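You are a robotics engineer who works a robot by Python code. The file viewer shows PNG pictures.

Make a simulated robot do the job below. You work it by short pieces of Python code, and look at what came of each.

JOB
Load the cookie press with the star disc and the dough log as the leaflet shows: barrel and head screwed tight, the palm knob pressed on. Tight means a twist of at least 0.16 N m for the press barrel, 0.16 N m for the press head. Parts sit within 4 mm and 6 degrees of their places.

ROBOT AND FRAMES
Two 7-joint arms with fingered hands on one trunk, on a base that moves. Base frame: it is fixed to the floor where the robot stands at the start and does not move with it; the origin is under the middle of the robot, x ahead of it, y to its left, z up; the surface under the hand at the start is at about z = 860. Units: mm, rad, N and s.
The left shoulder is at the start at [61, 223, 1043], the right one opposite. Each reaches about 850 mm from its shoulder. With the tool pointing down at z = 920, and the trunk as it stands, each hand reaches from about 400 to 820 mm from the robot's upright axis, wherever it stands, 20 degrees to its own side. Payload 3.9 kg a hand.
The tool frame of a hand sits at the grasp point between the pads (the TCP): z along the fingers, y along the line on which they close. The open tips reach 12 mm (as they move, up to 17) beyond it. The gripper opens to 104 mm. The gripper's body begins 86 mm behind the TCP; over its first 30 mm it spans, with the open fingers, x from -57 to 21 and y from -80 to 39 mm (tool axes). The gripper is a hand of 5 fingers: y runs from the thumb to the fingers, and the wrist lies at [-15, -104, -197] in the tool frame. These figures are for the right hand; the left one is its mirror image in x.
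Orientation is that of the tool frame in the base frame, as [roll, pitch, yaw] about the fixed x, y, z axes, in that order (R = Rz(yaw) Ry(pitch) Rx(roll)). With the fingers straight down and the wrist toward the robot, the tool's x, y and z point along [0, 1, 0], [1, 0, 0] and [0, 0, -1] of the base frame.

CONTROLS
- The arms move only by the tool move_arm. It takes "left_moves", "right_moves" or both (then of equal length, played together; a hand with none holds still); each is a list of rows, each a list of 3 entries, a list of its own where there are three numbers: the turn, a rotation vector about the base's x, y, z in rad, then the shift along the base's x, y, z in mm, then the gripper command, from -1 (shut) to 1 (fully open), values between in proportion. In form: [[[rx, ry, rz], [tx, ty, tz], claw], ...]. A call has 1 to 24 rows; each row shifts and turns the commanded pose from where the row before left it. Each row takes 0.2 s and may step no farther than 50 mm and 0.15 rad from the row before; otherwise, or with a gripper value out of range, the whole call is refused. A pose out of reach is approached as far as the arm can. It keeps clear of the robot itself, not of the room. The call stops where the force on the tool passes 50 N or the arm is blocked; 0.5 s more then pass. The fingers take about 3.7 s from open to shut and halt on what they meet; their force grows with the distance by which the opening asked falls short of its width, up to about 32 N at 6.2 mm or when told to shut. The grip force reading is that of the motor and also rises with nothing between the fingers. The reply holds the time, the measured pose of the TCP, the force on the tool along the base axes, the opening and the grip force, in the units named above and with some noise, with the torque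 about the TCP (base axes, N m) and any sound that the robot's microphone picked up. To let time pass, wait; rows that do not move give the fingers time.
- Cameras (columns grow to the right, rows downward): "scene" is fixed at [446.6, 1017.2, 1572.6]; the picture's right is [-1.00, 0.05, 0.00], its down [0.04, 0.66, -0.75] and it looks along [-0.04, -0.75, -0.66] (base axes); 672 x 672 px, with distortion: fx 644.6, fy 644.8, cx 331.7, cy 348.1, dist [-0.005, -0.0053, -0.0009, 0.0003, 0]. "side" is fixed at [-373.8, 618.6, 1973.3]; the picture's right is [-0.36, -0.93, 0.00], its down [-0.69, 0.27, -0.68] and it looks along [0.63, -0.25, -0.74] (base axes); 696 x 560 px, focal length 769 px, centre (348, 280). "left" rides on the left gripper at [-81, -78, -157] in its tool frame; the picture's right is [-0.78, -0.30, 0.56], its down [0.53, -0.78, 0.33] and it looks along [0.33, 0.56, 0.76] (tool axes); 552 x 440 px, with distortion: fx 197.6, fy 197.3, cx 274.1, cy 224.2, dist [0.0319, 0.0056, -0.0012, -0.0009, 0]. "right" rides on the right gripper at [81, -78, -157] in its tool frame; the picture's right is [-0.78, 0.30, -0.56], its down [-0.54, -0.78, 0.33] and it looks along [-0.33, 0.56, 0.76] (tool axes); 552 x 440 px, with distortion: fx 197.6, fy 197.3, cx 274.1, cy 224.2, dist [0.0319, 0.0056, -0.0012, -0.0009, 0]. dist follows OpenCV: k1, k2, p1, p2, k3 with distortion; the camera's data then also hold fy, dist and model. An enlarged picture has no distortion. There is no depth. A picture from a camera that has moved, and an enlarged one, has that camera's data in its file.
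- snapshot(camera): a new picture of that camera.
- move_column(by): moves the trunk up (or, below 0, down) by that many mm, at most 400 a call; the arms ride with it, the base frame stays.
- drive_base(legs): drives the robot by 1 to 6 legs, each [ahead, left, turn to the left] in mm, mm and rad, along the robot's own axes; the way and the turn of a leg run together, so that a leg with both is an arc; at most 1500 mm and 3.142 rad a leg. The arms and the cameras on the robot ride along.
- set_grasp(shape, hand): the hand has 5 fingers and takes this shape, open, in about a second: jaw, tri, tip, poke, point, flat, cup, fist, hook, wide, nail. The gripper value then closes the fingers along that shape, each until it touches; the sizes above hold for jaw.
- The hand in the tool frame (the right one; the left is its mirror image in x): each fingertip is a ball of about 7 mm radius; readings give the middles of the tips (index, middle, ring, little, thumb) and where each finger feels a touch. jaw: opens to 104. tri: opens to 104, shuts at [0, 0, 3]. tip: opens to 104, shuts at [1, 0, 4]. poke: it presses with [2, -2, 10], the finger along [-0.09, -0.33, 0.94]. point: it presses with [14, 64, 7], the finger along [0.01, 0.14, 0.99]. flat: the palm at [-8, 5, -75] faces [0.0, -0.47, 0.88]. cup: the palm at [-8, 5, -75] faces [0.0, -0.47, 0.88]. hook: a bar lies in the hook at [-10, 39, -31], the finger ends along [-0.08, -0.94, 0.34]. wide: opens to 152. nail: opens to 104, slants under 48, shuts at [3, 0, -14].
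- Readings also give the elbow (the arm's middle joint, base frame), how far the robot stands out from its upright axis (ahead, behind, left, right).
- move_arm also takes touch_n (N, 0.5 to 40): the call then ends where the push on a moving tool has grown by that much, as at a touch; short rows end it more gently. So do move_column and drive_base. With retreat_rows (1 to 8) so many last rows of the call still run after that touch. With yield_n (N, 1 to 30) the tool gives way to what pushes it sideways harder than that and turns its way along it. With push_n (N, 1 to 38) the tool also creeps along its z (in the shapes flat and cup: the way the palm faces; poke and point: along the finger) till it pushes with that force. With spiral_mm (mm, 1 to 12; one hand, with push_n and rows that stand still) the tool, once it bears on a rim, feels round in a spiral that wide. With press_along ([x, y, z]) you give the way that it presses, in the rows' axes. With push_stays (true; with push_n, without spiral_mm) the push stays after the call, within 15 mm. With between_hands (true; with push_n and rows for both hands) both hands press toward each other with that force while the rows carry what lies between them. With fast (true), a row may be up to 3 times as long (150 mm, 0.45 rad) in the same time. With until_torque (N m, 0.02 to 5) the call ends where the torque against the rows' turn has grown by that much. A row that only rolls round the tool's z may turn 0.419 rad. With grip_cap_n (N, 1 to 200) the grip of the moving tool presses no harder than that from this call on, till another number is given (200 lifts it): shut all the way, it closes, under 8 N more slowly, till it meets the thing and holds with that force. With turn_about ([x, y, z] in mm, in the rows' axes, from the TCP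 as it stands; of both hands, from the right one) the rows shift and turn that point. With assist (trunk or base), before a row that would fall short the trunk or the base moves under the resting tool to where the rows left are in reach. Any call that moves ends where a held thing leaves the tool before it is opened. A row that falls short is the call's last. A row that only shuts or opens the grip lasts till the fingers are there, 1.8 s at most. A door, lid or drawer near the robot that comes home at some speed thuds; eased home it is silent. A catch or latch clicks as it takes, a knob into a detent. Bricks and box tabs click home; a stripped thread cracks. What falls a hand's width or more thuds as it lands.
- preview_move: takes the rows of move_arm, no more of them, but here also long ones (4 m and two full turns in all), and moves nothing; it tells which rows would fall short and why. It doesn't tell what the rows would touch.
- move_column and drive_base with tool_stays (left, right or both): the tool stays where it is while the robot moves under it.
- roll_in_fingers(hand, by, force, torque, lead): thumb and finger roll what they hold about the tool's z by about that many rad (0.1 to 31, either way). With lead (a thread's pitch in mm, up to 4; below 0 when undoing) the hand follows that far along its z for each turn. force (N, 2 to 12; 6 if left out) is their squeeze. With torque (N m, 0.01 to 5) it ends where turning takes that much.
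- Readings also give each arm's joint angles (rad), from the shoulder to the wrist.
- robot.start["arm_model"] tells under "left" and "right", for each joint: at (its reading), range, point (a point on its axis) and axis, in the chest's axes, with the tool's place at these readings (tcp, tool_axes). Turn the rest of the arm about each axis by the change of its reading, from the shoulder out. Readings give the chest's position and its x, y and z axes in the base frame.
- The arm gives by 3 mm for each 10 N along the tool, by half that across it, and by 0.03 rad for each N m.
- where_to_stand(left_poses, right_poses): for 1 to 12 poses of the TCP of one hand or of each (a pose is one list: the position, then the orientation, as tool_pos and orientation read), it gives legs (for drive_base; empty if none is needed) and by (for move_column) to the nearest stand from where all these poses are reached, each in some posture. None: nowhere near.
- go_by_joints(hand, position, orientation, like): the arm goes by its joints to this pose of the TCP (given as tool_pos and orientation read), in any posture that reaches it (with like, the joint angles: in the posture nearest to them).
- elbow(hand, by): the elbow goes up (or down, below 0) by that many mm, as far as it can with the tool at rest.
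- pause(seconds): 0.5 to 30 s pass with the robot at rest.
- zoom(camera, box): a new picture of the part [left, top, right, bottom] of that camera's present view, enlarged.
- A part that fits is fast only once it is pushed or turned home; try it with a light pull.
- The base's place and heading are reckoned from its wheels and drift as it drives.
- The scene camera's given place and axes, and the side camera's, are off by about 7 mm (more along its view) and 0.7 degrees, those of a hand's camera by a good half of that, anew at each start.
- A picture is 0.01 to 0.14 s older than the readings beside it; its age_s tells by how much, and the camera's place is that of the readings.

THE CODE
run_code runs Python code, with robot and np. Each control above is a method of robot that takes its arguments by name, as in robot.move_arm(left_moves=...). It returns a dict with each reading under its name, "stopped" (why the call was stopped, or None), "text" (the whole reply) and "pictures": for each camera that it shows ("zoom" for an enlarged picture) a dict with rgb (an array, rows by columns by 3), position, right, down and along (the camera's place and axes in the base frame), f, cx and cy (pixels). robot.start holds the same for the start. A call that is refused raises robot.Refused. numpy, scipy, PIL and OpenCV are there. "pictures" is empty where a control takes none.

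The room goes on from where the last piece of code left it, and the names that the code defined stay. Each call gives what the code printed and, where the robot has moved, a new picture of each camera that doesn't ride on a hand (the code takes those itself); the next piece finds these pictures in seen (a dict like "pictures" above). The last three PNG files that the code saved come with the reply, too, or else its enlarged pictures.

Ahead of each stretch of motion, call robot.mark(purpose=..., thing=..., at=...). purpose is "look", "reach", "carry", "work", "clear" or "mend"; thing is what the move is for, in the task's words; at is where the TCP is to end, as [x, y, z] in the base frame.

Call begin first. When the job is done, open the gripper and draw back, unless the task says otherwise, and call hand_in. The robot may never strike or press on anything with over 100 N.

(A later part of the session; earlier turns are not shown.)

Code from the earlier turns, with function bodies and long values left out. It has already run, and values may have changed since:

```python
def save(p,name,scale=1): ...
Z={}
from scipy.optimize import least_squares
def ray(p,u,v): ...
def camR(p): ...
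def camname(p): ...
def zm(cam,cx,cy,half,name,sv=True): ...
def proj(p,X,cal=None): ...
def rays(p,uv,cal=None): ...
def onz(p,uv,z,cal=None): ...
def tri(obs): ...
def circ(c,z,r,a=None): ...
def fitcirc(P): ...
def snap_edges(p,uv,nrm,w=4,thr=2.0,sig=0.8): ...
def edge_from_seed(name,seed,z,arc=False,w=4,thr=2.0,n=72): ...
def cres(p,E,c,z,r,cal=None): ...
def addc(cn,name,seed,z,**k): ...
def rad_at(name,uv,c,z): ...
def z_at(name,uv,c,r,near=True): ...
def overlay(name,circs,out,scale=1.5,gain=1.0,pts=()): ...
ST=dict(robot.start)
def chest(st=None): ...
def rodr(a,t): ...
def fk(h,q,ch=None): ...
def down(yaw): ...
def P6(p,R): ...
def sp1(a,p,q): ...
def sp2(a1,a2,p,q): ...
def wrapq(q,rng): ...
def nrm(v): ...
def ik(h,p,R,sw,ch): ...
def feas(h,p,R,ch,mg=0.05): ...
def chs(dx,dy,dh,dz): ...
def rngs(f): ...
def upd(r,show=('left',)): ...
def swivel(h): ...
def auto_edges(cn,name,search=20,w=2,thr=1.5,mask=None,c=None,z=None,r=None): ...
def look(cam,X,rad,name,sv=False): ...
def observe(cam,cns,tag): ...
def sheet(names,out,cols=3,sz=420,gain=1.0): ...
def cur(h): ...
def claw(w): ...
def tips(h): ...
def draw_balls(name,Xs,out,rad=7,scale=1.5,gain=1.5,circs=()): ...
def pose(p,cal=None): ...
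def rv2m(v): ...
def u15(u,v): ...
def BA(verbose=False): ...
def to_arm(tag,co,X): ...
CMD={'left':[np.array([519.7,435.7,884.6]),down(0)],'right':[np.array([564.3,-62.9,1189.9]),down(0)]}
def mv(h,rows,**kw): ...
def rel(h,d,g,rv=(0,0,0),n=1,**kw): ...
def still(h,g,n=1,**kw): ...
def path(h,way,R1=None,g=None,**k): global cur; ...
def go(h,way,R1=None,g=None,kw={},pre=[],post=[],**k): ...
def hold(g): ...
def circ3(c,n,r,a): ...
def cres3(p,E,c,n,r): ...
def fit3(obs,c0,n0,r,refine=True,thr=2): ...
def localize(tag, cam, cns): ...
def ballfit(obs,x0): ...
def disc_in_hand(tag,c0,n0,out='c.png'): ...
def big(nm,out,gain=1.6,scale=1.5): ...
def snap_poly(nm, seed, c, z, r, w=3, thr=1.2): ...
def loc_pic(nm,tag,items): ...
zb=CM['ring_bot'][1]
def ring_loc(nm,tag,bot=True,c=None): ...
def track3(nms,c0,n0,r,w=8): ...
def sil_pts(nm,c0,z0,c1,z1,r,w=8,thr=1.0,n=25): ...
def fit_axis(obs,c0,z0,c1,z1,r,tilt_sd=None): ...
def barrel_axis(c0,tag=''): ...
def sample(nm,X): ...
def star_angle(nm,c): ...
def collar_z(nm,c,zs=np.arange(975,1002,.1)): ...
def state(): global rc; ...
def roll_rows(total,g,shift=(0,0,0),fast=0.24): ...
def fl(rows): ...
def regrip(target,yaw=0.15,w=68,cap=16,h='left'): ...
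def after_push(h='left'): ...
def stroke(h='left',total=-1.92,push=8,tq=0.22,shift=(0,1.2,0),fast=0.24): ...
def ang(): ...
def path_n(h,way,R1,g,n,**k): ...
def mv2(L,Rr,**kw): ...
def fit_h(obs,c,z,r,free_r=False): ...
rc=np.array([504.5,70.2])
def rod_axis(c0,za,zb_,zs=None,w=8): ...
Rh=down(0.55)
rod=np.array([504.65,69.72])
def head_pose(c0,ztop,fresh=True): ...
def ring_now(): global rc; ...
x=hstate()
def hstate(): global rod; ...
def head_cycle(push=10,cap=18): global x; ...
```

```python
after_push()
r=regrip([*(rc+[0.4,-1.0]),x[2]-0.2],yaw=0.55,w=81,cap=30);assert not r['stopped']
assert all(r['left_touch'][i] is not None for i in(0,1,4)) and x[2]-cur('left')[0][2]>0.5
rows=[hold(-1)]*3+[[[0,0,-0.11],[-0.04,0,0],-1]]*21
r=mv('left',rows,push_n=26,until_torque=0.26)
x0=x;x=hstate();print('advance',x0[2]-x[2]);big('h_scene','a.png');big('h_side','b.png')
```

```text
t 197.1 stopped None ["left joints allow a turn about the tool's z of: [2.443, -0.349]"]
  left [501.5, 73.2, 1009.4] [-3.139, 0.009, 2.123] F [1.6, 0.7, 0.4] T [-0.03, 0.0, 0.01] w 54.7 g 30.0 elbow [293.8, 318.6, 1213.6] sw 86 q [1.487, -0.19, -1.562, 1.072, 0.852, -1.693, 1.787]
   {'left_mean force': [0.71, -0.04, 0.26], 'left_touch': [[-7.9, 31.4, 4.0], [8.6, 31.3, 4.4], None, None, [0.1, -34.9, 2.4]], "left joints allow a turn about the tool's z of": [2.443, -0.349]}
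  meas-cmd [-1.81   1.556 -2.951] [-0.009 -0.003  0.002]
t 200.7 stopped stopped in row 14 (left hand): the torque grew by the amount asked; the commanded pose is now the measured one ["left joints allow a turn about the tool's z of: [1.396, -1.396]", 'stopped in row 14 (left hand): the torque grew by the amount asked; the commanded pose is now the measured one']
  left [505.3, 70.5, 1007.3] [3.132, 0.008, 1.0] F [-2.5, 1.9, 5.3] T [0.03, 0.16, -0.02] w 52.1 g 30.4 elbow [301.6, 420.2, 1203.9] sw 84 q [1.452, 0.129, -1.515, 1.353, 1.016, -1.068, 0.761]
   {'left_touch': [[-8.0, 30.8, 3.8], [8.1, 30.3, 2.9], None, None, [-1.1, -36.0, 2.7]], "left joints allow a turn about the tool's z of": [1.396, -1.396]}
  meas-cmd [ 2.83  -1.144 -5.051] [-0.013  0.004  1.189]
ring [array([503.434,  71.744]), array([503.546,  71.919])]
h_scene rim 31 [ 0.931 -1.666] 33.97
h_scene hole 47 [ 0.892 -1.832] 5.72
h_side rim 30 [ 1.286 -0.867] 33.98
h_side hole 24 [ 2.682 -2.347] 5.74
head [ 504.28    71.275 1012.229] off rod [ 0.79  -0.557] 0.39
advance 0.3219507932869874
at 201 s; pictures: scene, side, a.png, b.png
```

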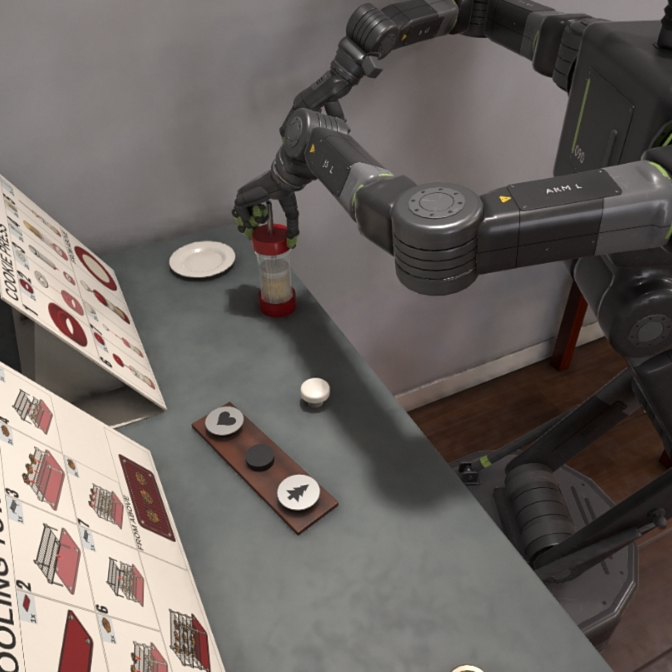

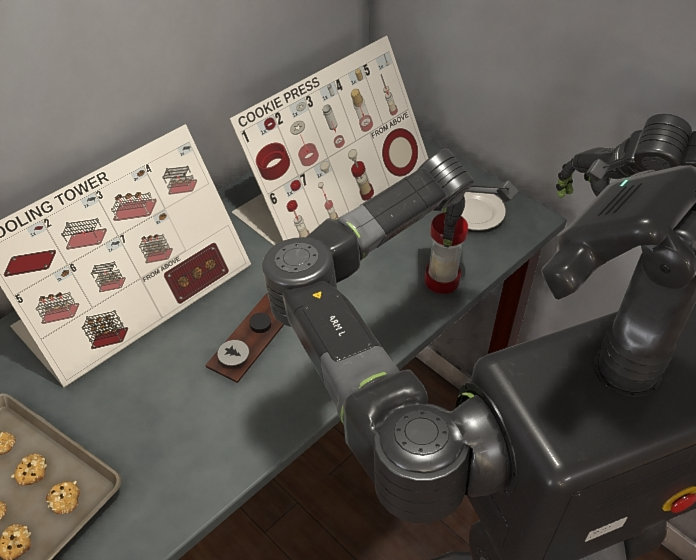

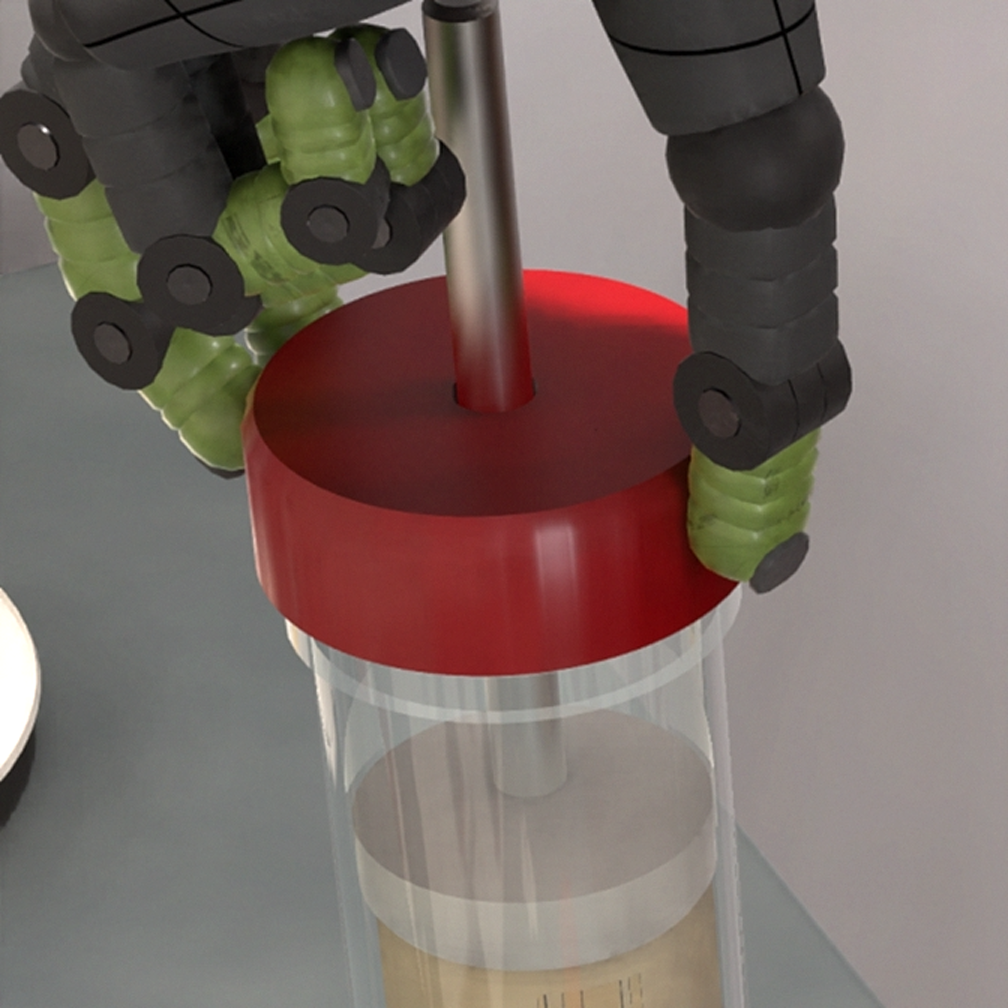

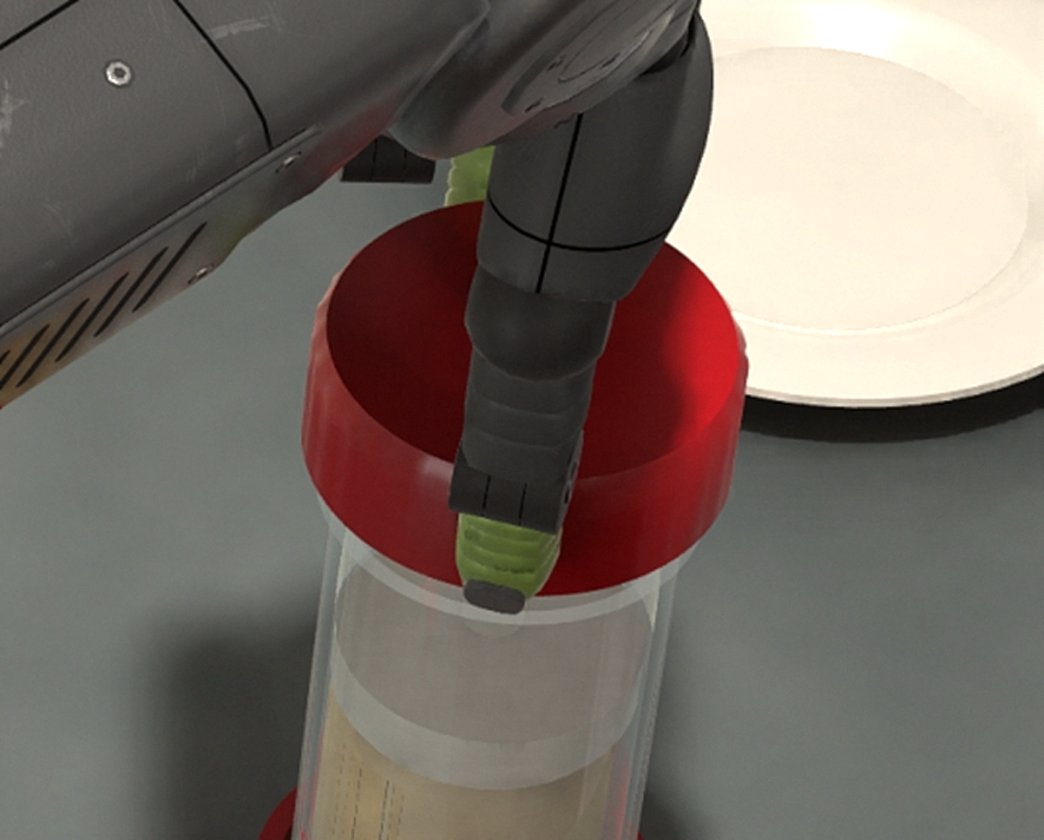

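```python
rows=[[[0,0,0],[-0.5,0.4,0],-1]]*3+[[[0,0,-0.04],[0,0,0],-1]]*6
r=mv('left',rows,push_n=25,until_torque=0.4)
x=hstate();big('h_scene','a.png')
look('scene',[440,322,878],40,'k_sc');look('side',[440,322,878],40,'k_sd');big('k_sc','b.png',1.0);big('k_sd','c.png',1.0)
```

```text
t 203.8 stopped None ["left joints allow a turn about the tool's z of: [1.047, -1.745]"]
  left [504.1, 68.5, 1005.2] [3.118, 0.013, 0.772] F [1.2, 0.5, 25.6] T [0.03, 0.15, 0.32] w 52.5 g 30.0 elbow [298.7, 430.4, 1197.0] sw 82 q [1.424, 0.154, -1.484, 1.307, 1.166, -0.963, 0.426]
   {'left_touch': [[-8.2, 30.7, 4.0], [8.8, 30.5, 2.6], None, None, [-5.1, -36.0, 3.0]], "left joints allow a turn about the tool's z of": [1.047, -1.745]}
  meas-cmd [ 0.3 -3.2 -2.1] [-0.014 -0.006  0.012]
ring [array([502.757,  70.286]), array([502.781,  70.314])]
h_scene rim 28 [-0.011 -1.285] 34.06
h_scene hole 47 [-0.025 -1.329] 5.66
h_side rim 30 [ 0.358 -0.383] 33.94
h_side hole 36 [ 0.479 -0.551] 5.8
head [ 502.684   70.038 1011.803] off rod [-0.084 -0.262] 0.3
at 204 s; pictures: scene, side, a.png, b.png, c.png
```

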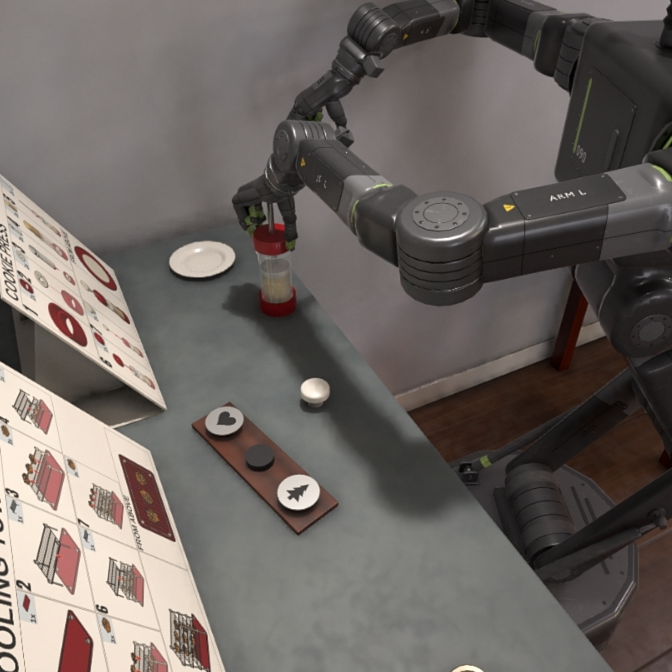

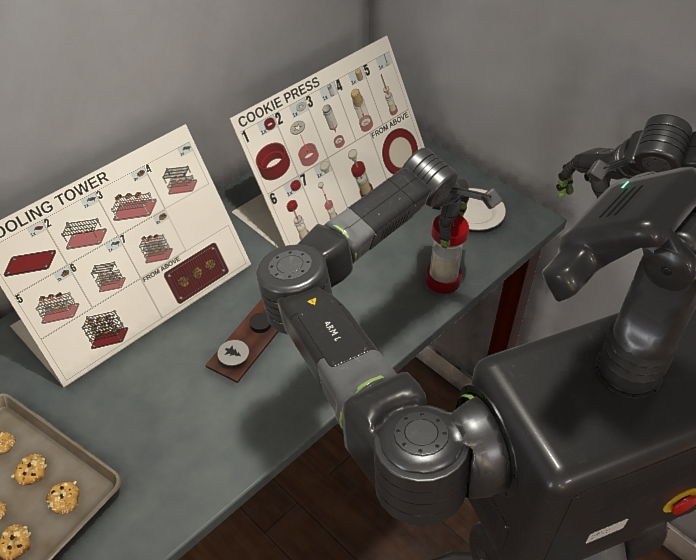

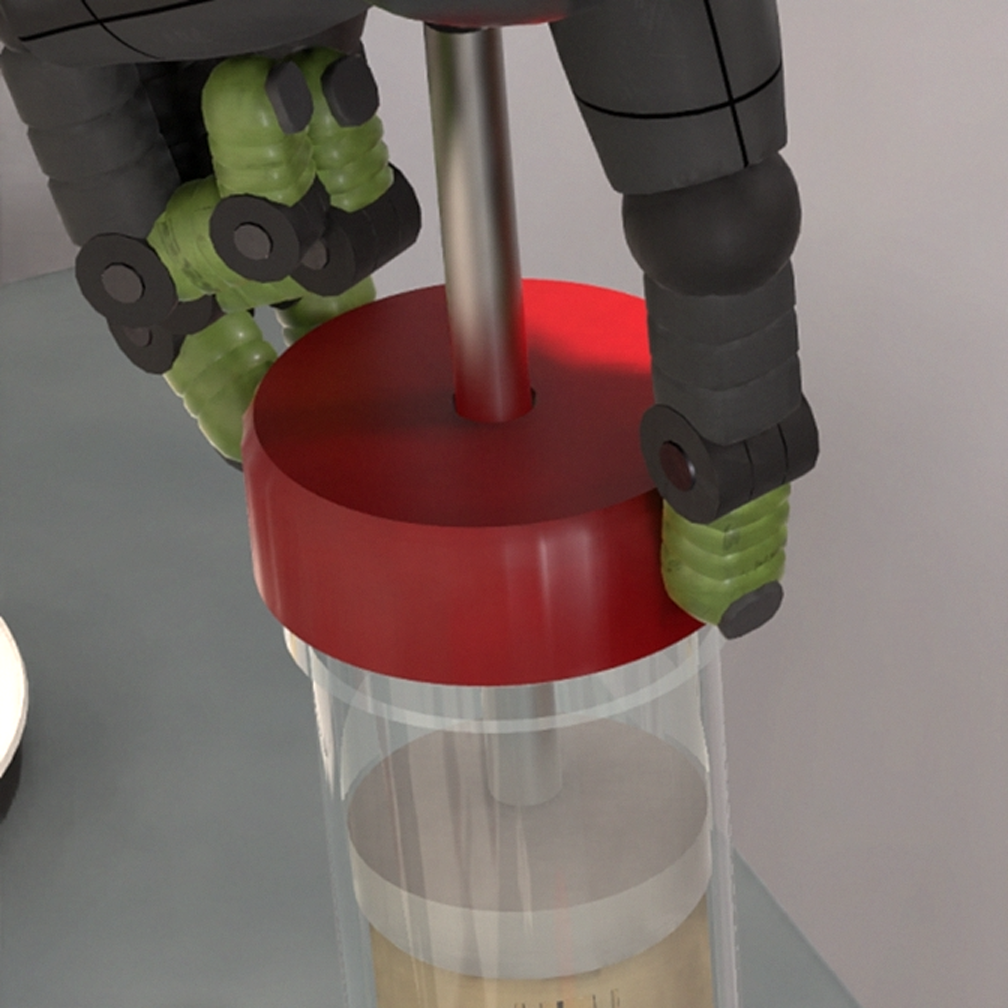

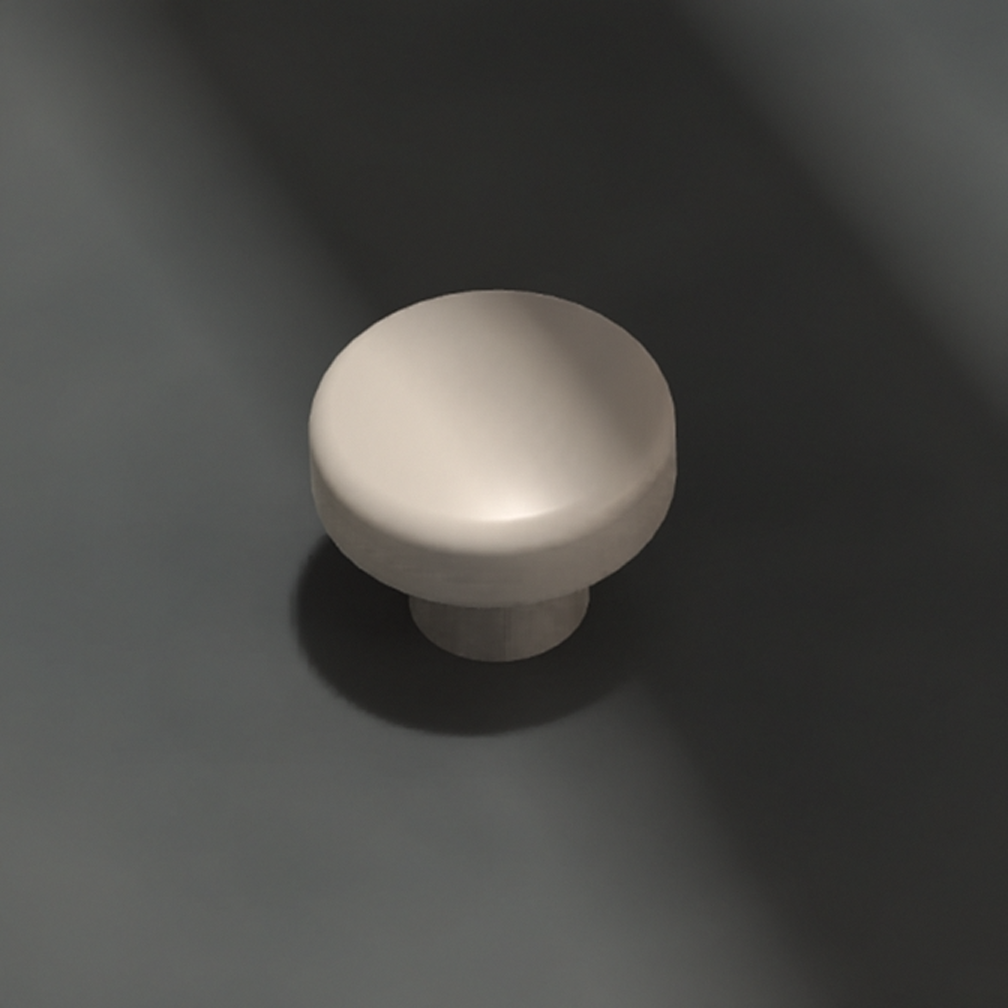

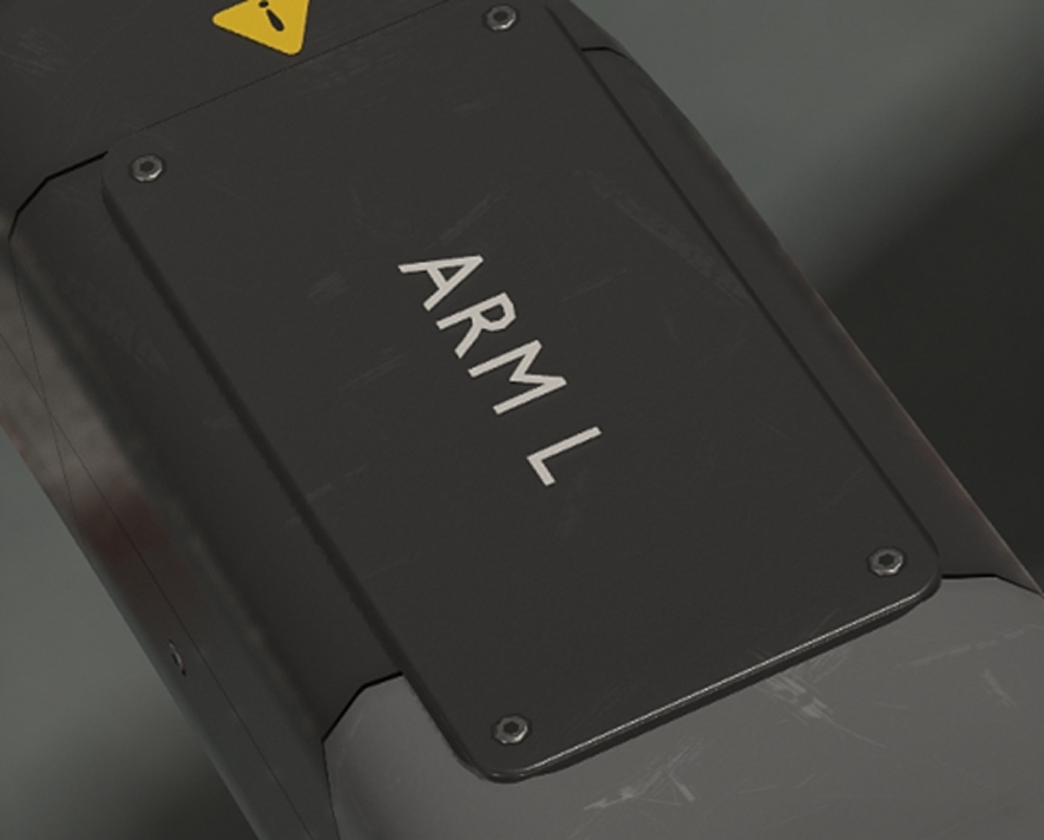

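```python
E=snap_poly('k_sc',[(410,608),(425,638),(460,656),(500,661),(545,652),(578,630),(589,600)],None,859.5,11)
kc=least_squares(lambda v:cres(Z['k_sc'],E,v[:2],859.5,v[2]),[441,321,11]).x;print('stem',kc);kc=kc[:2]
print('rim low edge z',z_at('k_sc',[u15(495,607)],kc,22),'upper',z_at('k_sc',[u15(495,553)],kc,22),tri([('knob_sc',337,308),('knob_sd',351,256),('knob_L0',279,220)]))
robot.mark(purpose='clear',thing='press head',at=[503,70,1105])
p,R=cur('left');CMD['left'][0]=np.array([504.0,70.0,p[2]-8.0])
r=mv('left',[[[0,0,0.012],[0,0,4.5],-1],[[0,0,0.012],[0,0,3.5],-1],hold(claw(80))])
Rk=down(-0.1);pg=np.array([*kc,889.0])-Rk@[0,0.6,0]
robot.mark(purpose='reach',thing='palm knob',at=pg.tolist())
p,R=cur('left');CMD['left']=[p.copy(),R]
r=go('left',[[p[0],p[1],1118],[480,165,1100],[pg[0],pg[1],975],pg+[0,0,22]],Rk,claw(76),step=42,blend=25,rspan=(0.25,0.9))
T=tips('left')[[0,1,4]]
look('scene',[*kc,890],50,'k_sc');draw_balls('k_sc',T,'a.png',gain=1.3,circs=[(kc,859.5,11),(kc,879.5,22)])
look('left',[*kc,890],45,'k_L');draw_balls('k_L',T,'b.png',gain=1.1,circs=[(kc,888.5,22),(kc,879.5,22)])
print(Z['k_L']['position']-cur('left')[1]@[-81,-78,-157])
x=hstate();a,b=rod_axis(rc,1030,1066)
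```

```text
stem [441.474 321.161  10.995]
rim low edge z [880.127] upper [889.18] (array([440.913, 320.829, 891.468]), array([0.258, 0.724, 0.881]))
t 205.6 stopped None ["left joints allow a turn about the tool's z of: [1.047, -1.745]"]
  left [503.0, 72.8, 996.7] [3.133, 0.011, 0.784] F [0.8, 0.2, 0.1] T [0.03, 0.0, -0.01] w 78.8 g 0.1 elbow [298.2, 431.3, 1192.6] sw 82 q [1.417, 0.155, -1.491, 1.318, 1.145, -0.976, 0.454]
   {"left joints allow a turn about the tool's z of": [1.047, -1.745]}
  meas-cmd [-1.   2.8 -8.5] [-0.001  0.003 -0.   ]
t 209.5 stopped None ["left joints allow a turn about the tool's z of: [3.665, -2.094]"]
  left [440.5, 321.6, 911.6] [3.14, -0.001, 1.469] F [-0.5, 0.1, -0.3] T [0.01, 0.0, 0.01] w 74.5 g 0.1 elbow [208.8, 617.0, 1161.5] sw 88 q [1.232, 0.785, -1.588, 1.944, 0.625, -1.159, 1.264]
   {"left joints allow a turn about the tool's z of": [3.665, -2.094]}
  meas-cmd [-0.377  0.379  0.6  ] [ 0.001 -0.002 -0.002]
[440.592 320.985 911.706]
ring [array([502.426,  70.199]), array([502.4  ,  70.192])]
h_scene rim 34 [ 0.152 -2.049] 34.08
h_scene hole 47 [ 0.129 -2.078] 5.72
h_side rim 34 [ 0.943 -0.632] 33.99
h_side hole 51 [ 1.065 -0.659] 5.81
head [ 502.376   70.196 1011.953] off rod [-0.037  0.   ] 0.23
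pl_scene 50 0.04
pl_side 50 0.01
rod at 1030 [0.066 0.141] at 1066 [0.059 0.125] 4.963836380356505
at 209 s; pictures: scene, side, a.png, b.png
```

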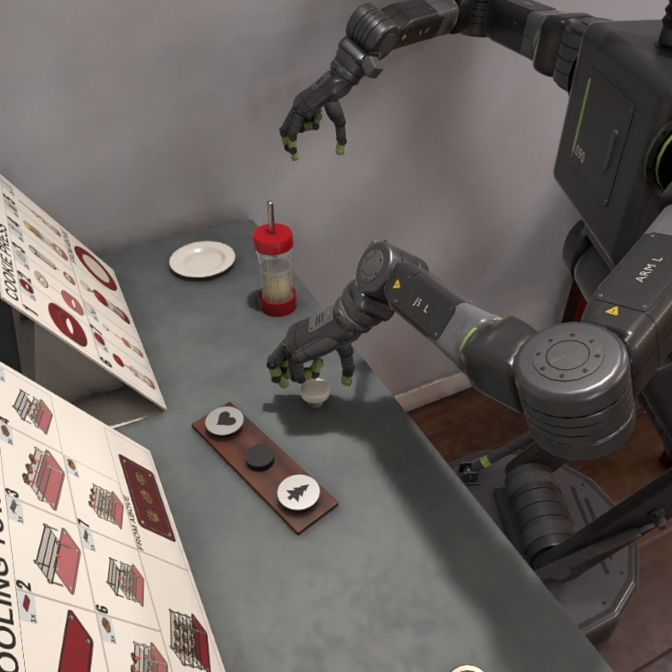

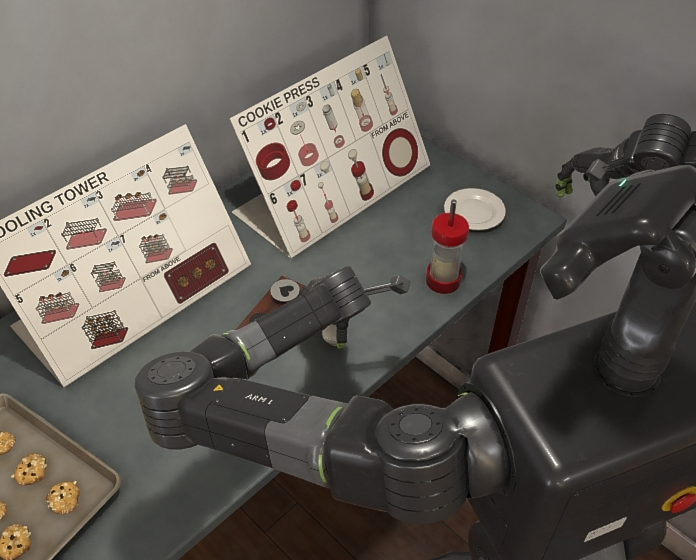

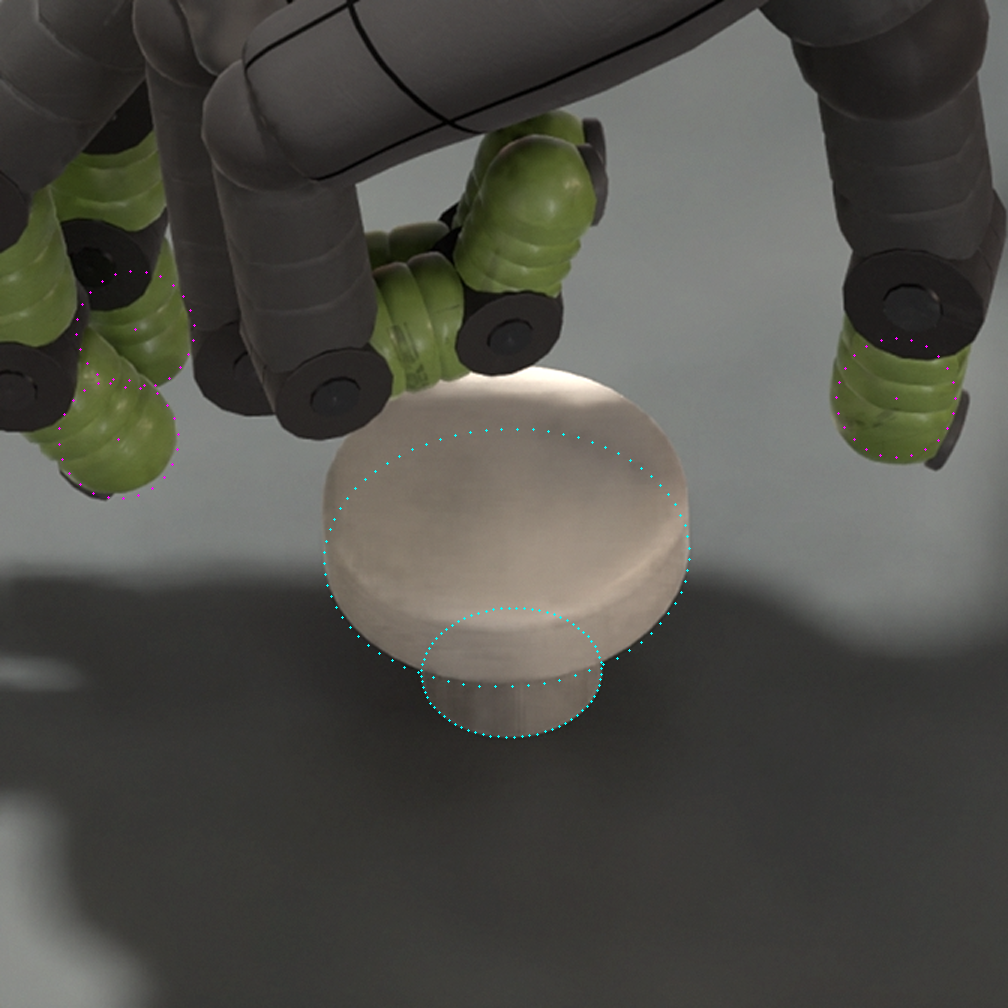

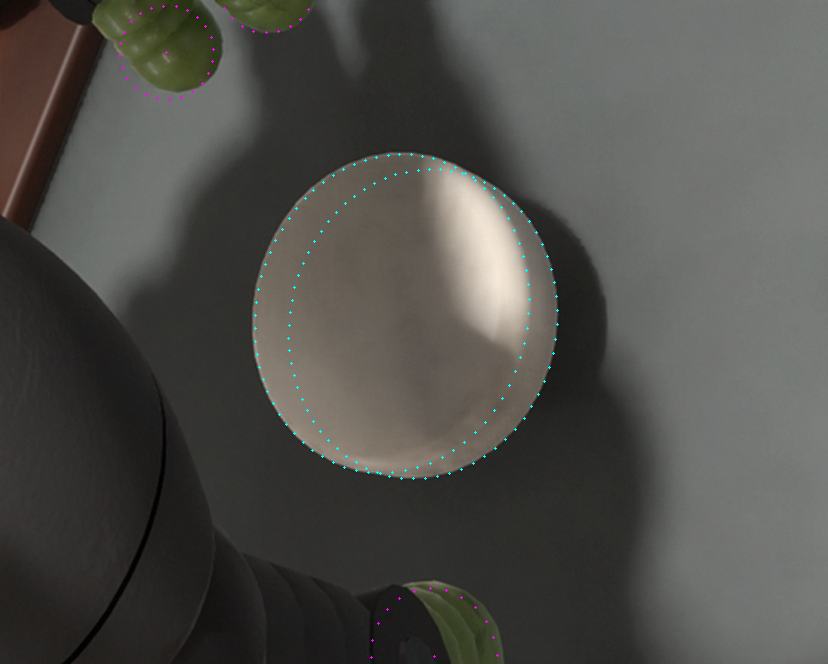

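```python
rod=b.copy()
rows=[[[0,0,0],[0.1,0,-7],claw(68)],[[0,0,0],[0,0,-8.5],claw(62)],[[0,0,0],[0,0,-5],claw(57)],[[0,0,0],[0,0,-1.6],claw(53)]]
r=mv('left',rows,grip_cap_n=12)
p,R=cur('left');T=tips('left')[[0,1,4]];print(T,np.linalg.norm(T[:,:2]-kc,axis=1))
d=np.array([pg[0],pg[1],888.8])-p;assert np.linalg.norm(d)<4
GK=claw(35)
r=mv('left',[[[0,0,0],d*0.7,claw(50)],hold(GK),hold(GK)],grip_cap_n=6)
print(ST['left_fingertips']);T=tips('left')[[0,1,4]]
look('scene',[*kc,885],45,'k_sc');draw_balls('k_sc',T,'a.png',gain=1.4,circs=[(kc,859.5,11),(kc,879.8,22)])
look('left',[*kc,890],42,'k_L');draw_balls('k_L',T,'b.png',gain=1.2,circs=[(kc,888.5,22),(kc,879.8,22)])
```

```text
t 210.7 stopped None ["left joints allow a turn about the tool's z of: [3.665, -2.094]"]
  left [441.5, 320.9, 888.9] [3.14, -0.001, 1.469] F [0.3, 0.0, -0.7] T [0.0, 0.04, -0.01] w 55.4 g 6.2 elbow [206.5, 611.8, 1150.8] sw 88 q [1.189, 0.77, -1.599, 1.906, 0.579, -1.126, 1.272]
   {"left joints allow a turn about the tool's z of": [3.665, -2.094]}
  meas-cmd [ 0.523 -0.321  0.   ] [ 0.001 -0.002 -0.002]
[[474.327 308.605 884.745]
 [476.294 325.894 885.063]
 [406.875 324.339 885.944]] [35.171 35.14  34.744]
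t 212.3 stopped None ["left joints allow a turn about the tool's z of: [3.665, -2.094]"]
  left [441.1, 321.1, 889.1] [3.14, -0.001, 1.469] F [-0.8, -0.6, -0.6] T [-0.01, -0.01, 0.0] w 38.5 g 5.9 elbow [203.2, 613.2, 1150.4] sw 88 q [1.189, 0.773, -1.599, 1.909, 0.578, -1.127, 1.274]
   {'left_mean force': [0.18, -0.12, -0.18], 'left_touch': [[-6.9, 21.1, 5.4], [6.2, 21.4, 3.3], None, None, [0.3, -19.7, 3.7]], "left joints allow a turn about the tool's z of": [3.665, -2.094]}
  meas-cmd [ 0.56  -0.345  0.27 ] [ 0.001 -0.002 -0.002]
[[-9.4, 26.5, 4.0], [8.6, 26.2, 3.0], [23.8, -7.5, -60.7], [35.1, -7.3, -67.7], [0.1, -25.7, 2.6]]
at 212 s; pictures: scene, side, a.png, b.png
```

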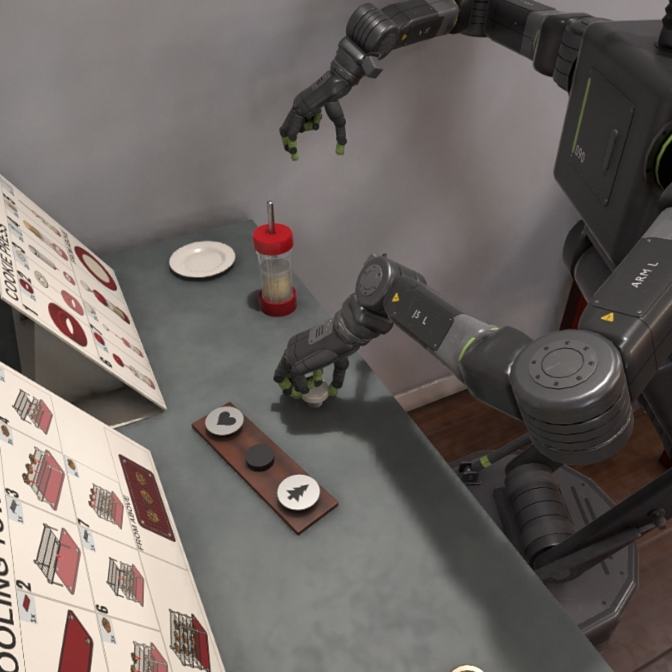

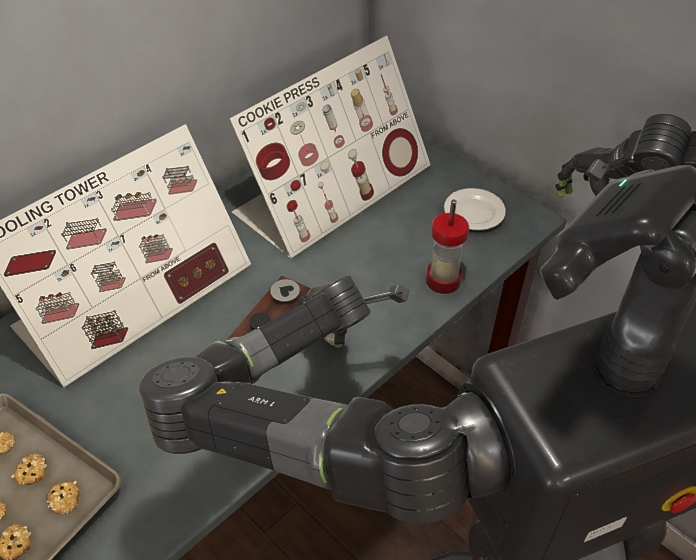

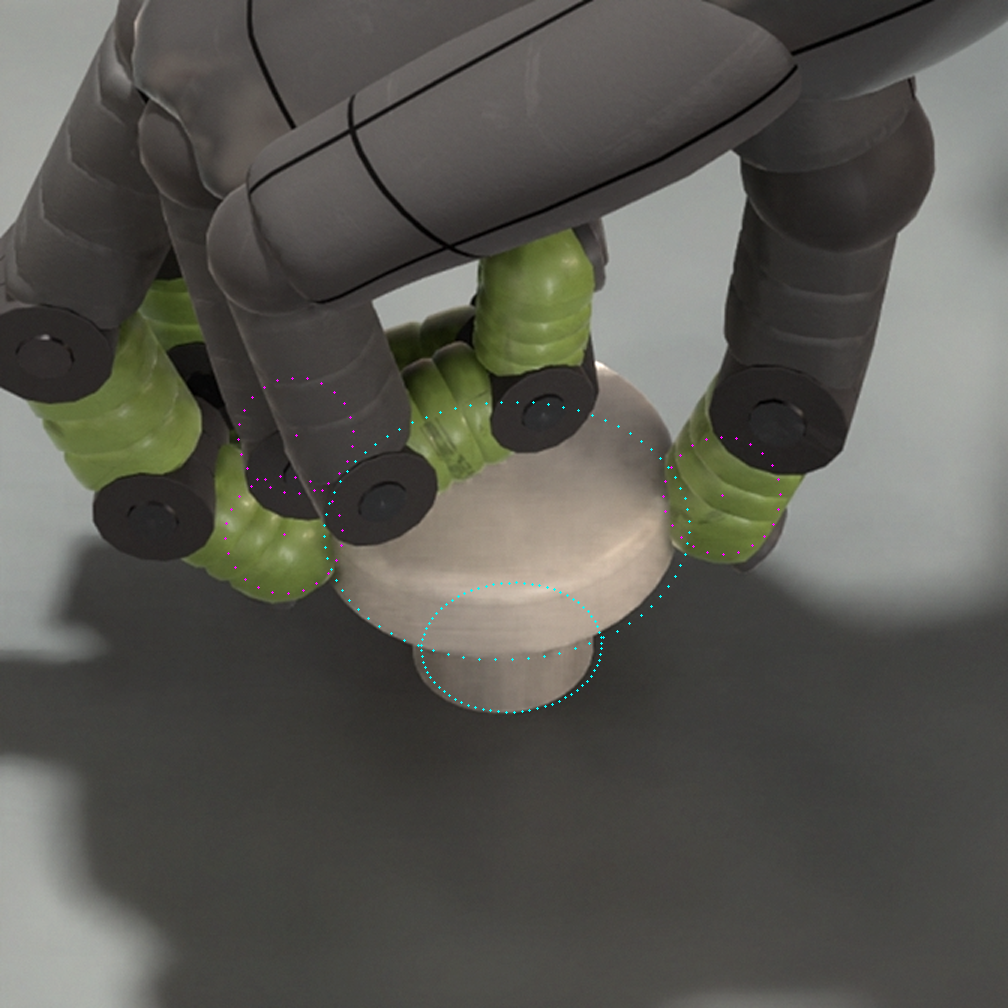

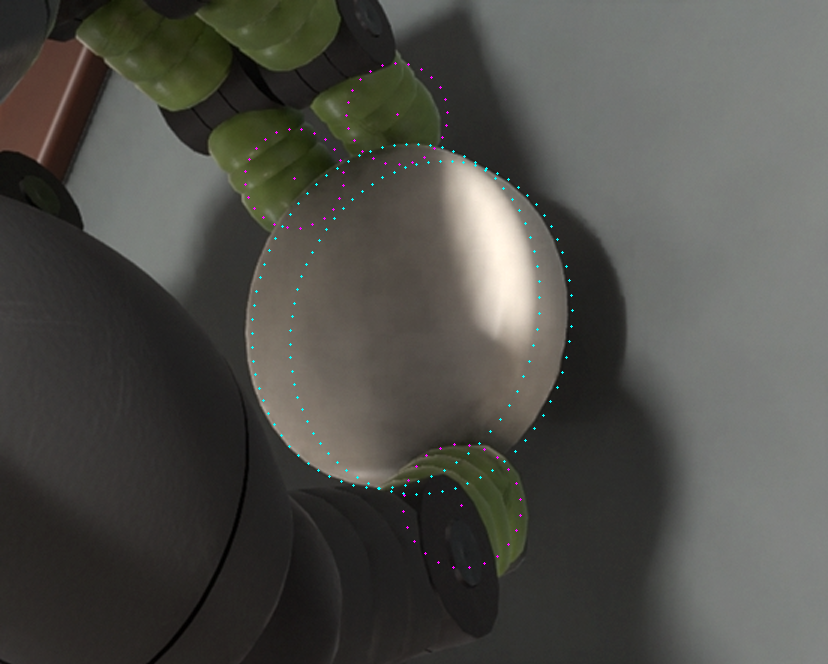

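```python
robot.mark(purpose='carry',thing='palm knob',at=[500.5,69.5,1090])
p0=CMD['left'][0];tx=rod+[-2.0,-0.8]
r=go('left',[[p0[0],p0[1],945],[478,170,1125],[*tx,1128],[*tx,1109]],Rk,GK,step=38,blend=35,post=[[[0,0,0],[0,0,-1.5],GK],[[0,0,0],[0,0,-0.7],GK]])
z=cur('left')[0][2];zs=z-29.5
for cam,o in[('scene','a'),('side','b'),('right','c')]:
    look(cam,[*rod,1078],42,'k_'+cam);overlay('k_'+cam,[(rod,zs,11),(rod,zs+20.4,22)],o+'.png',gain=1.5)
```

```text
t 216.5 stopped None ["left joints allow a turn about the tool's z of: [1.745, -1.047]"]
  left [500.0, 69.0, 1107.8] [3.14, -0.002, 1.469] F [-0.2, 0.2, 0.2] T [0.03, 0.0, -0.03] w 37.5 g 6.0 elbow [302.8, 384.9, 1258.6] sw 85 q [1.616, 0.01, -1.426, 1.332, 0.969, -1.485, 1.203]
   {'left_touch': [[-6.4, 20.2, 5.0], [6.8, 21.1, 3.9], None, None, [0.0, -20.3, 3.6]], "left joints allow a turn about the tool's z of": [1.745, -1.047]}
  meas-cmd [-0.472 -0.521  1.   ] [ 0.002 -0.002 -0.002]
at 216 s; pictures: scene, side, a.png, b.png, c.png
```

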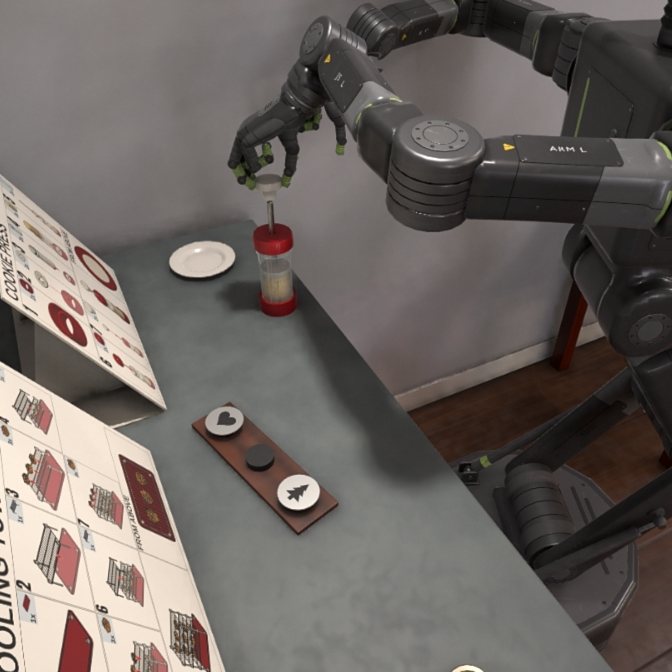

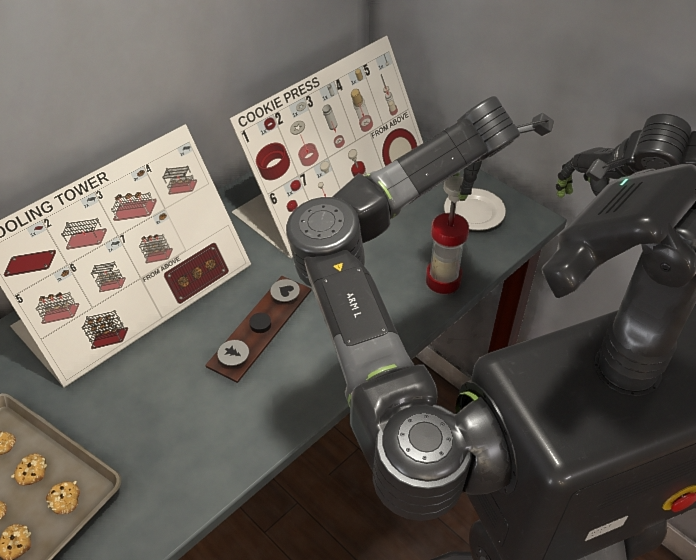

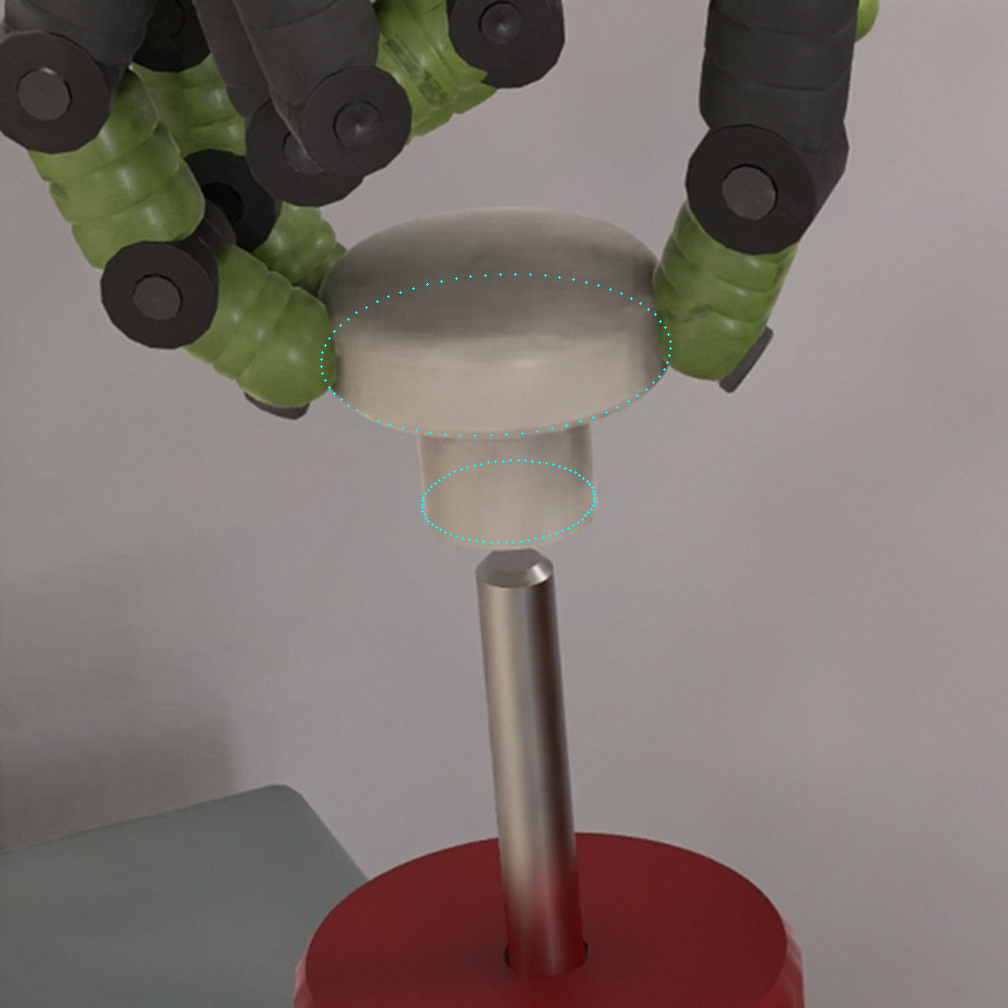

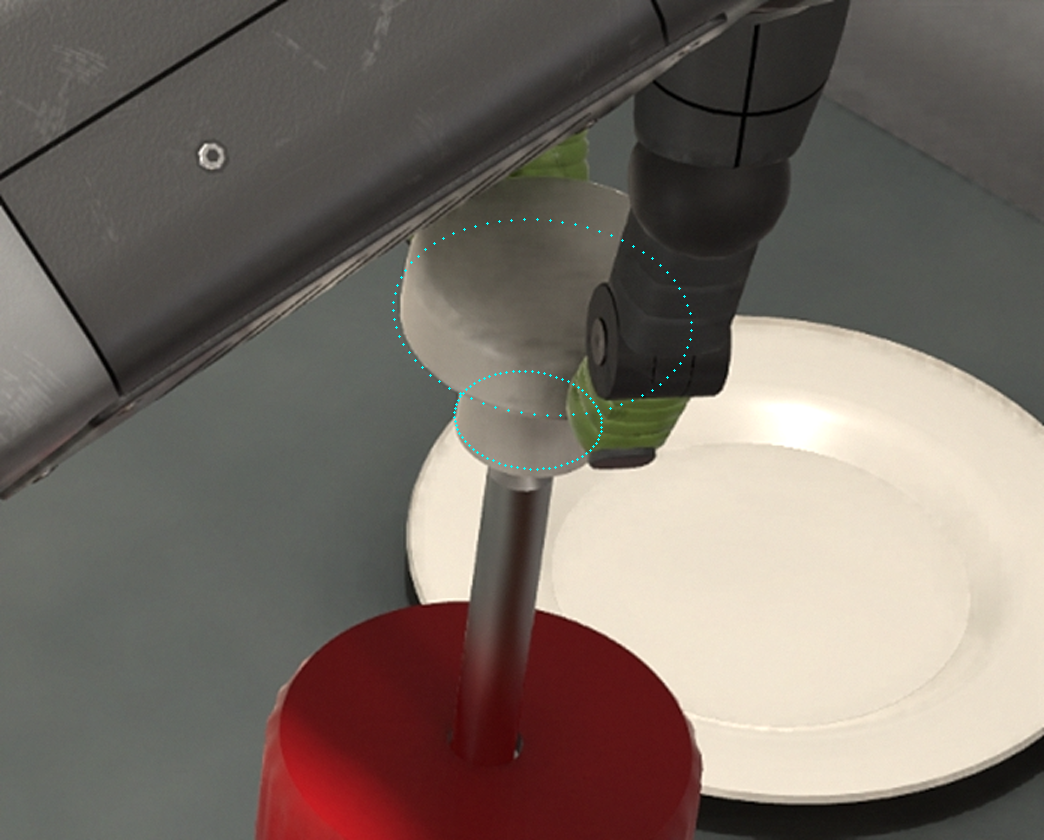

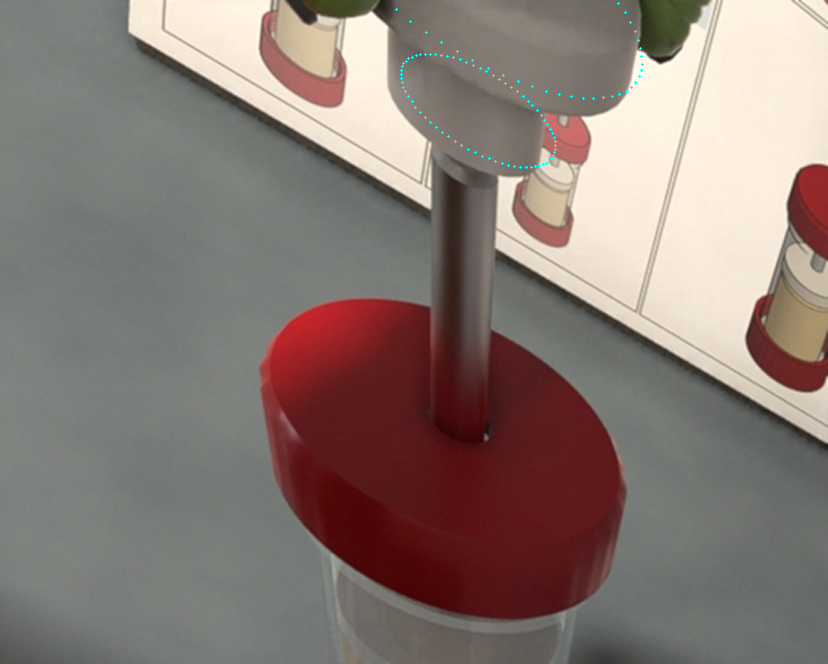

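```python
rows=[[[0,0,0],[0.2,0.3,-2],GK]]+[[[0,0,0],[0,0,-2],GK]]*13
r=mv('left',rows,touch_n=3.5)
def knob_view(gain=1.5):
    z=cur('left')[0][2];zs=z-30.3
    for cam,o in[('scene','a'),('side','b')]:
        look(cam,[*rod,1058],48,'k_'+cam);overlay('k_'+cam,[(rod,zs,11),(rod,zs+21,22)],o+'.png',gain=gain)
    print('stem bottom by TCP',zs,'depth',1070.3-zs)
knob_view()
```

```text
t 219.8 stopped stopped in row 14 (left hand): the force on the tool changed by as much as was asked; the commanded pose now lies on the row's line, as far along as the tool got ["left joints allow a turn about the tool's z of: [1.745, -1.047]", 'heard: snap', "stopped in row 14 (left hand): the force on the tool changed by as much as was asked; the commanded pose now lies on the row's line, as far along as the tool got"]
  left [500.7, 69.0, 1084.4] [3.14, -0.002, 1.469] F [0.8, 0.4, 0.6] T [-0.03, 0.01, -0.01] w 37.2 g 6.5 elbow [303.5, 382.7, 1247.0] sw 84 q [1.576, 0.014, -1.445, 1.34, 0.934, -1.463, 1.218]
   {'left_touch': [[-6.9, 21.0, 4.8], [7.1, 21.2, 5.4], None, None, [0.1, -20.8, 3.8]], "left joints allow a turn about the tool's z of": [1.745, -1.047]}
  meas-cmd [ 0.028 -0.821  5.6  ] [ 0.002 -0.002 -0.002]
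stem bottom by TCP 1054.1000000000001 depth 16.199999999999818
at 220 s; pictures: scene, side, a.png, b.png
```

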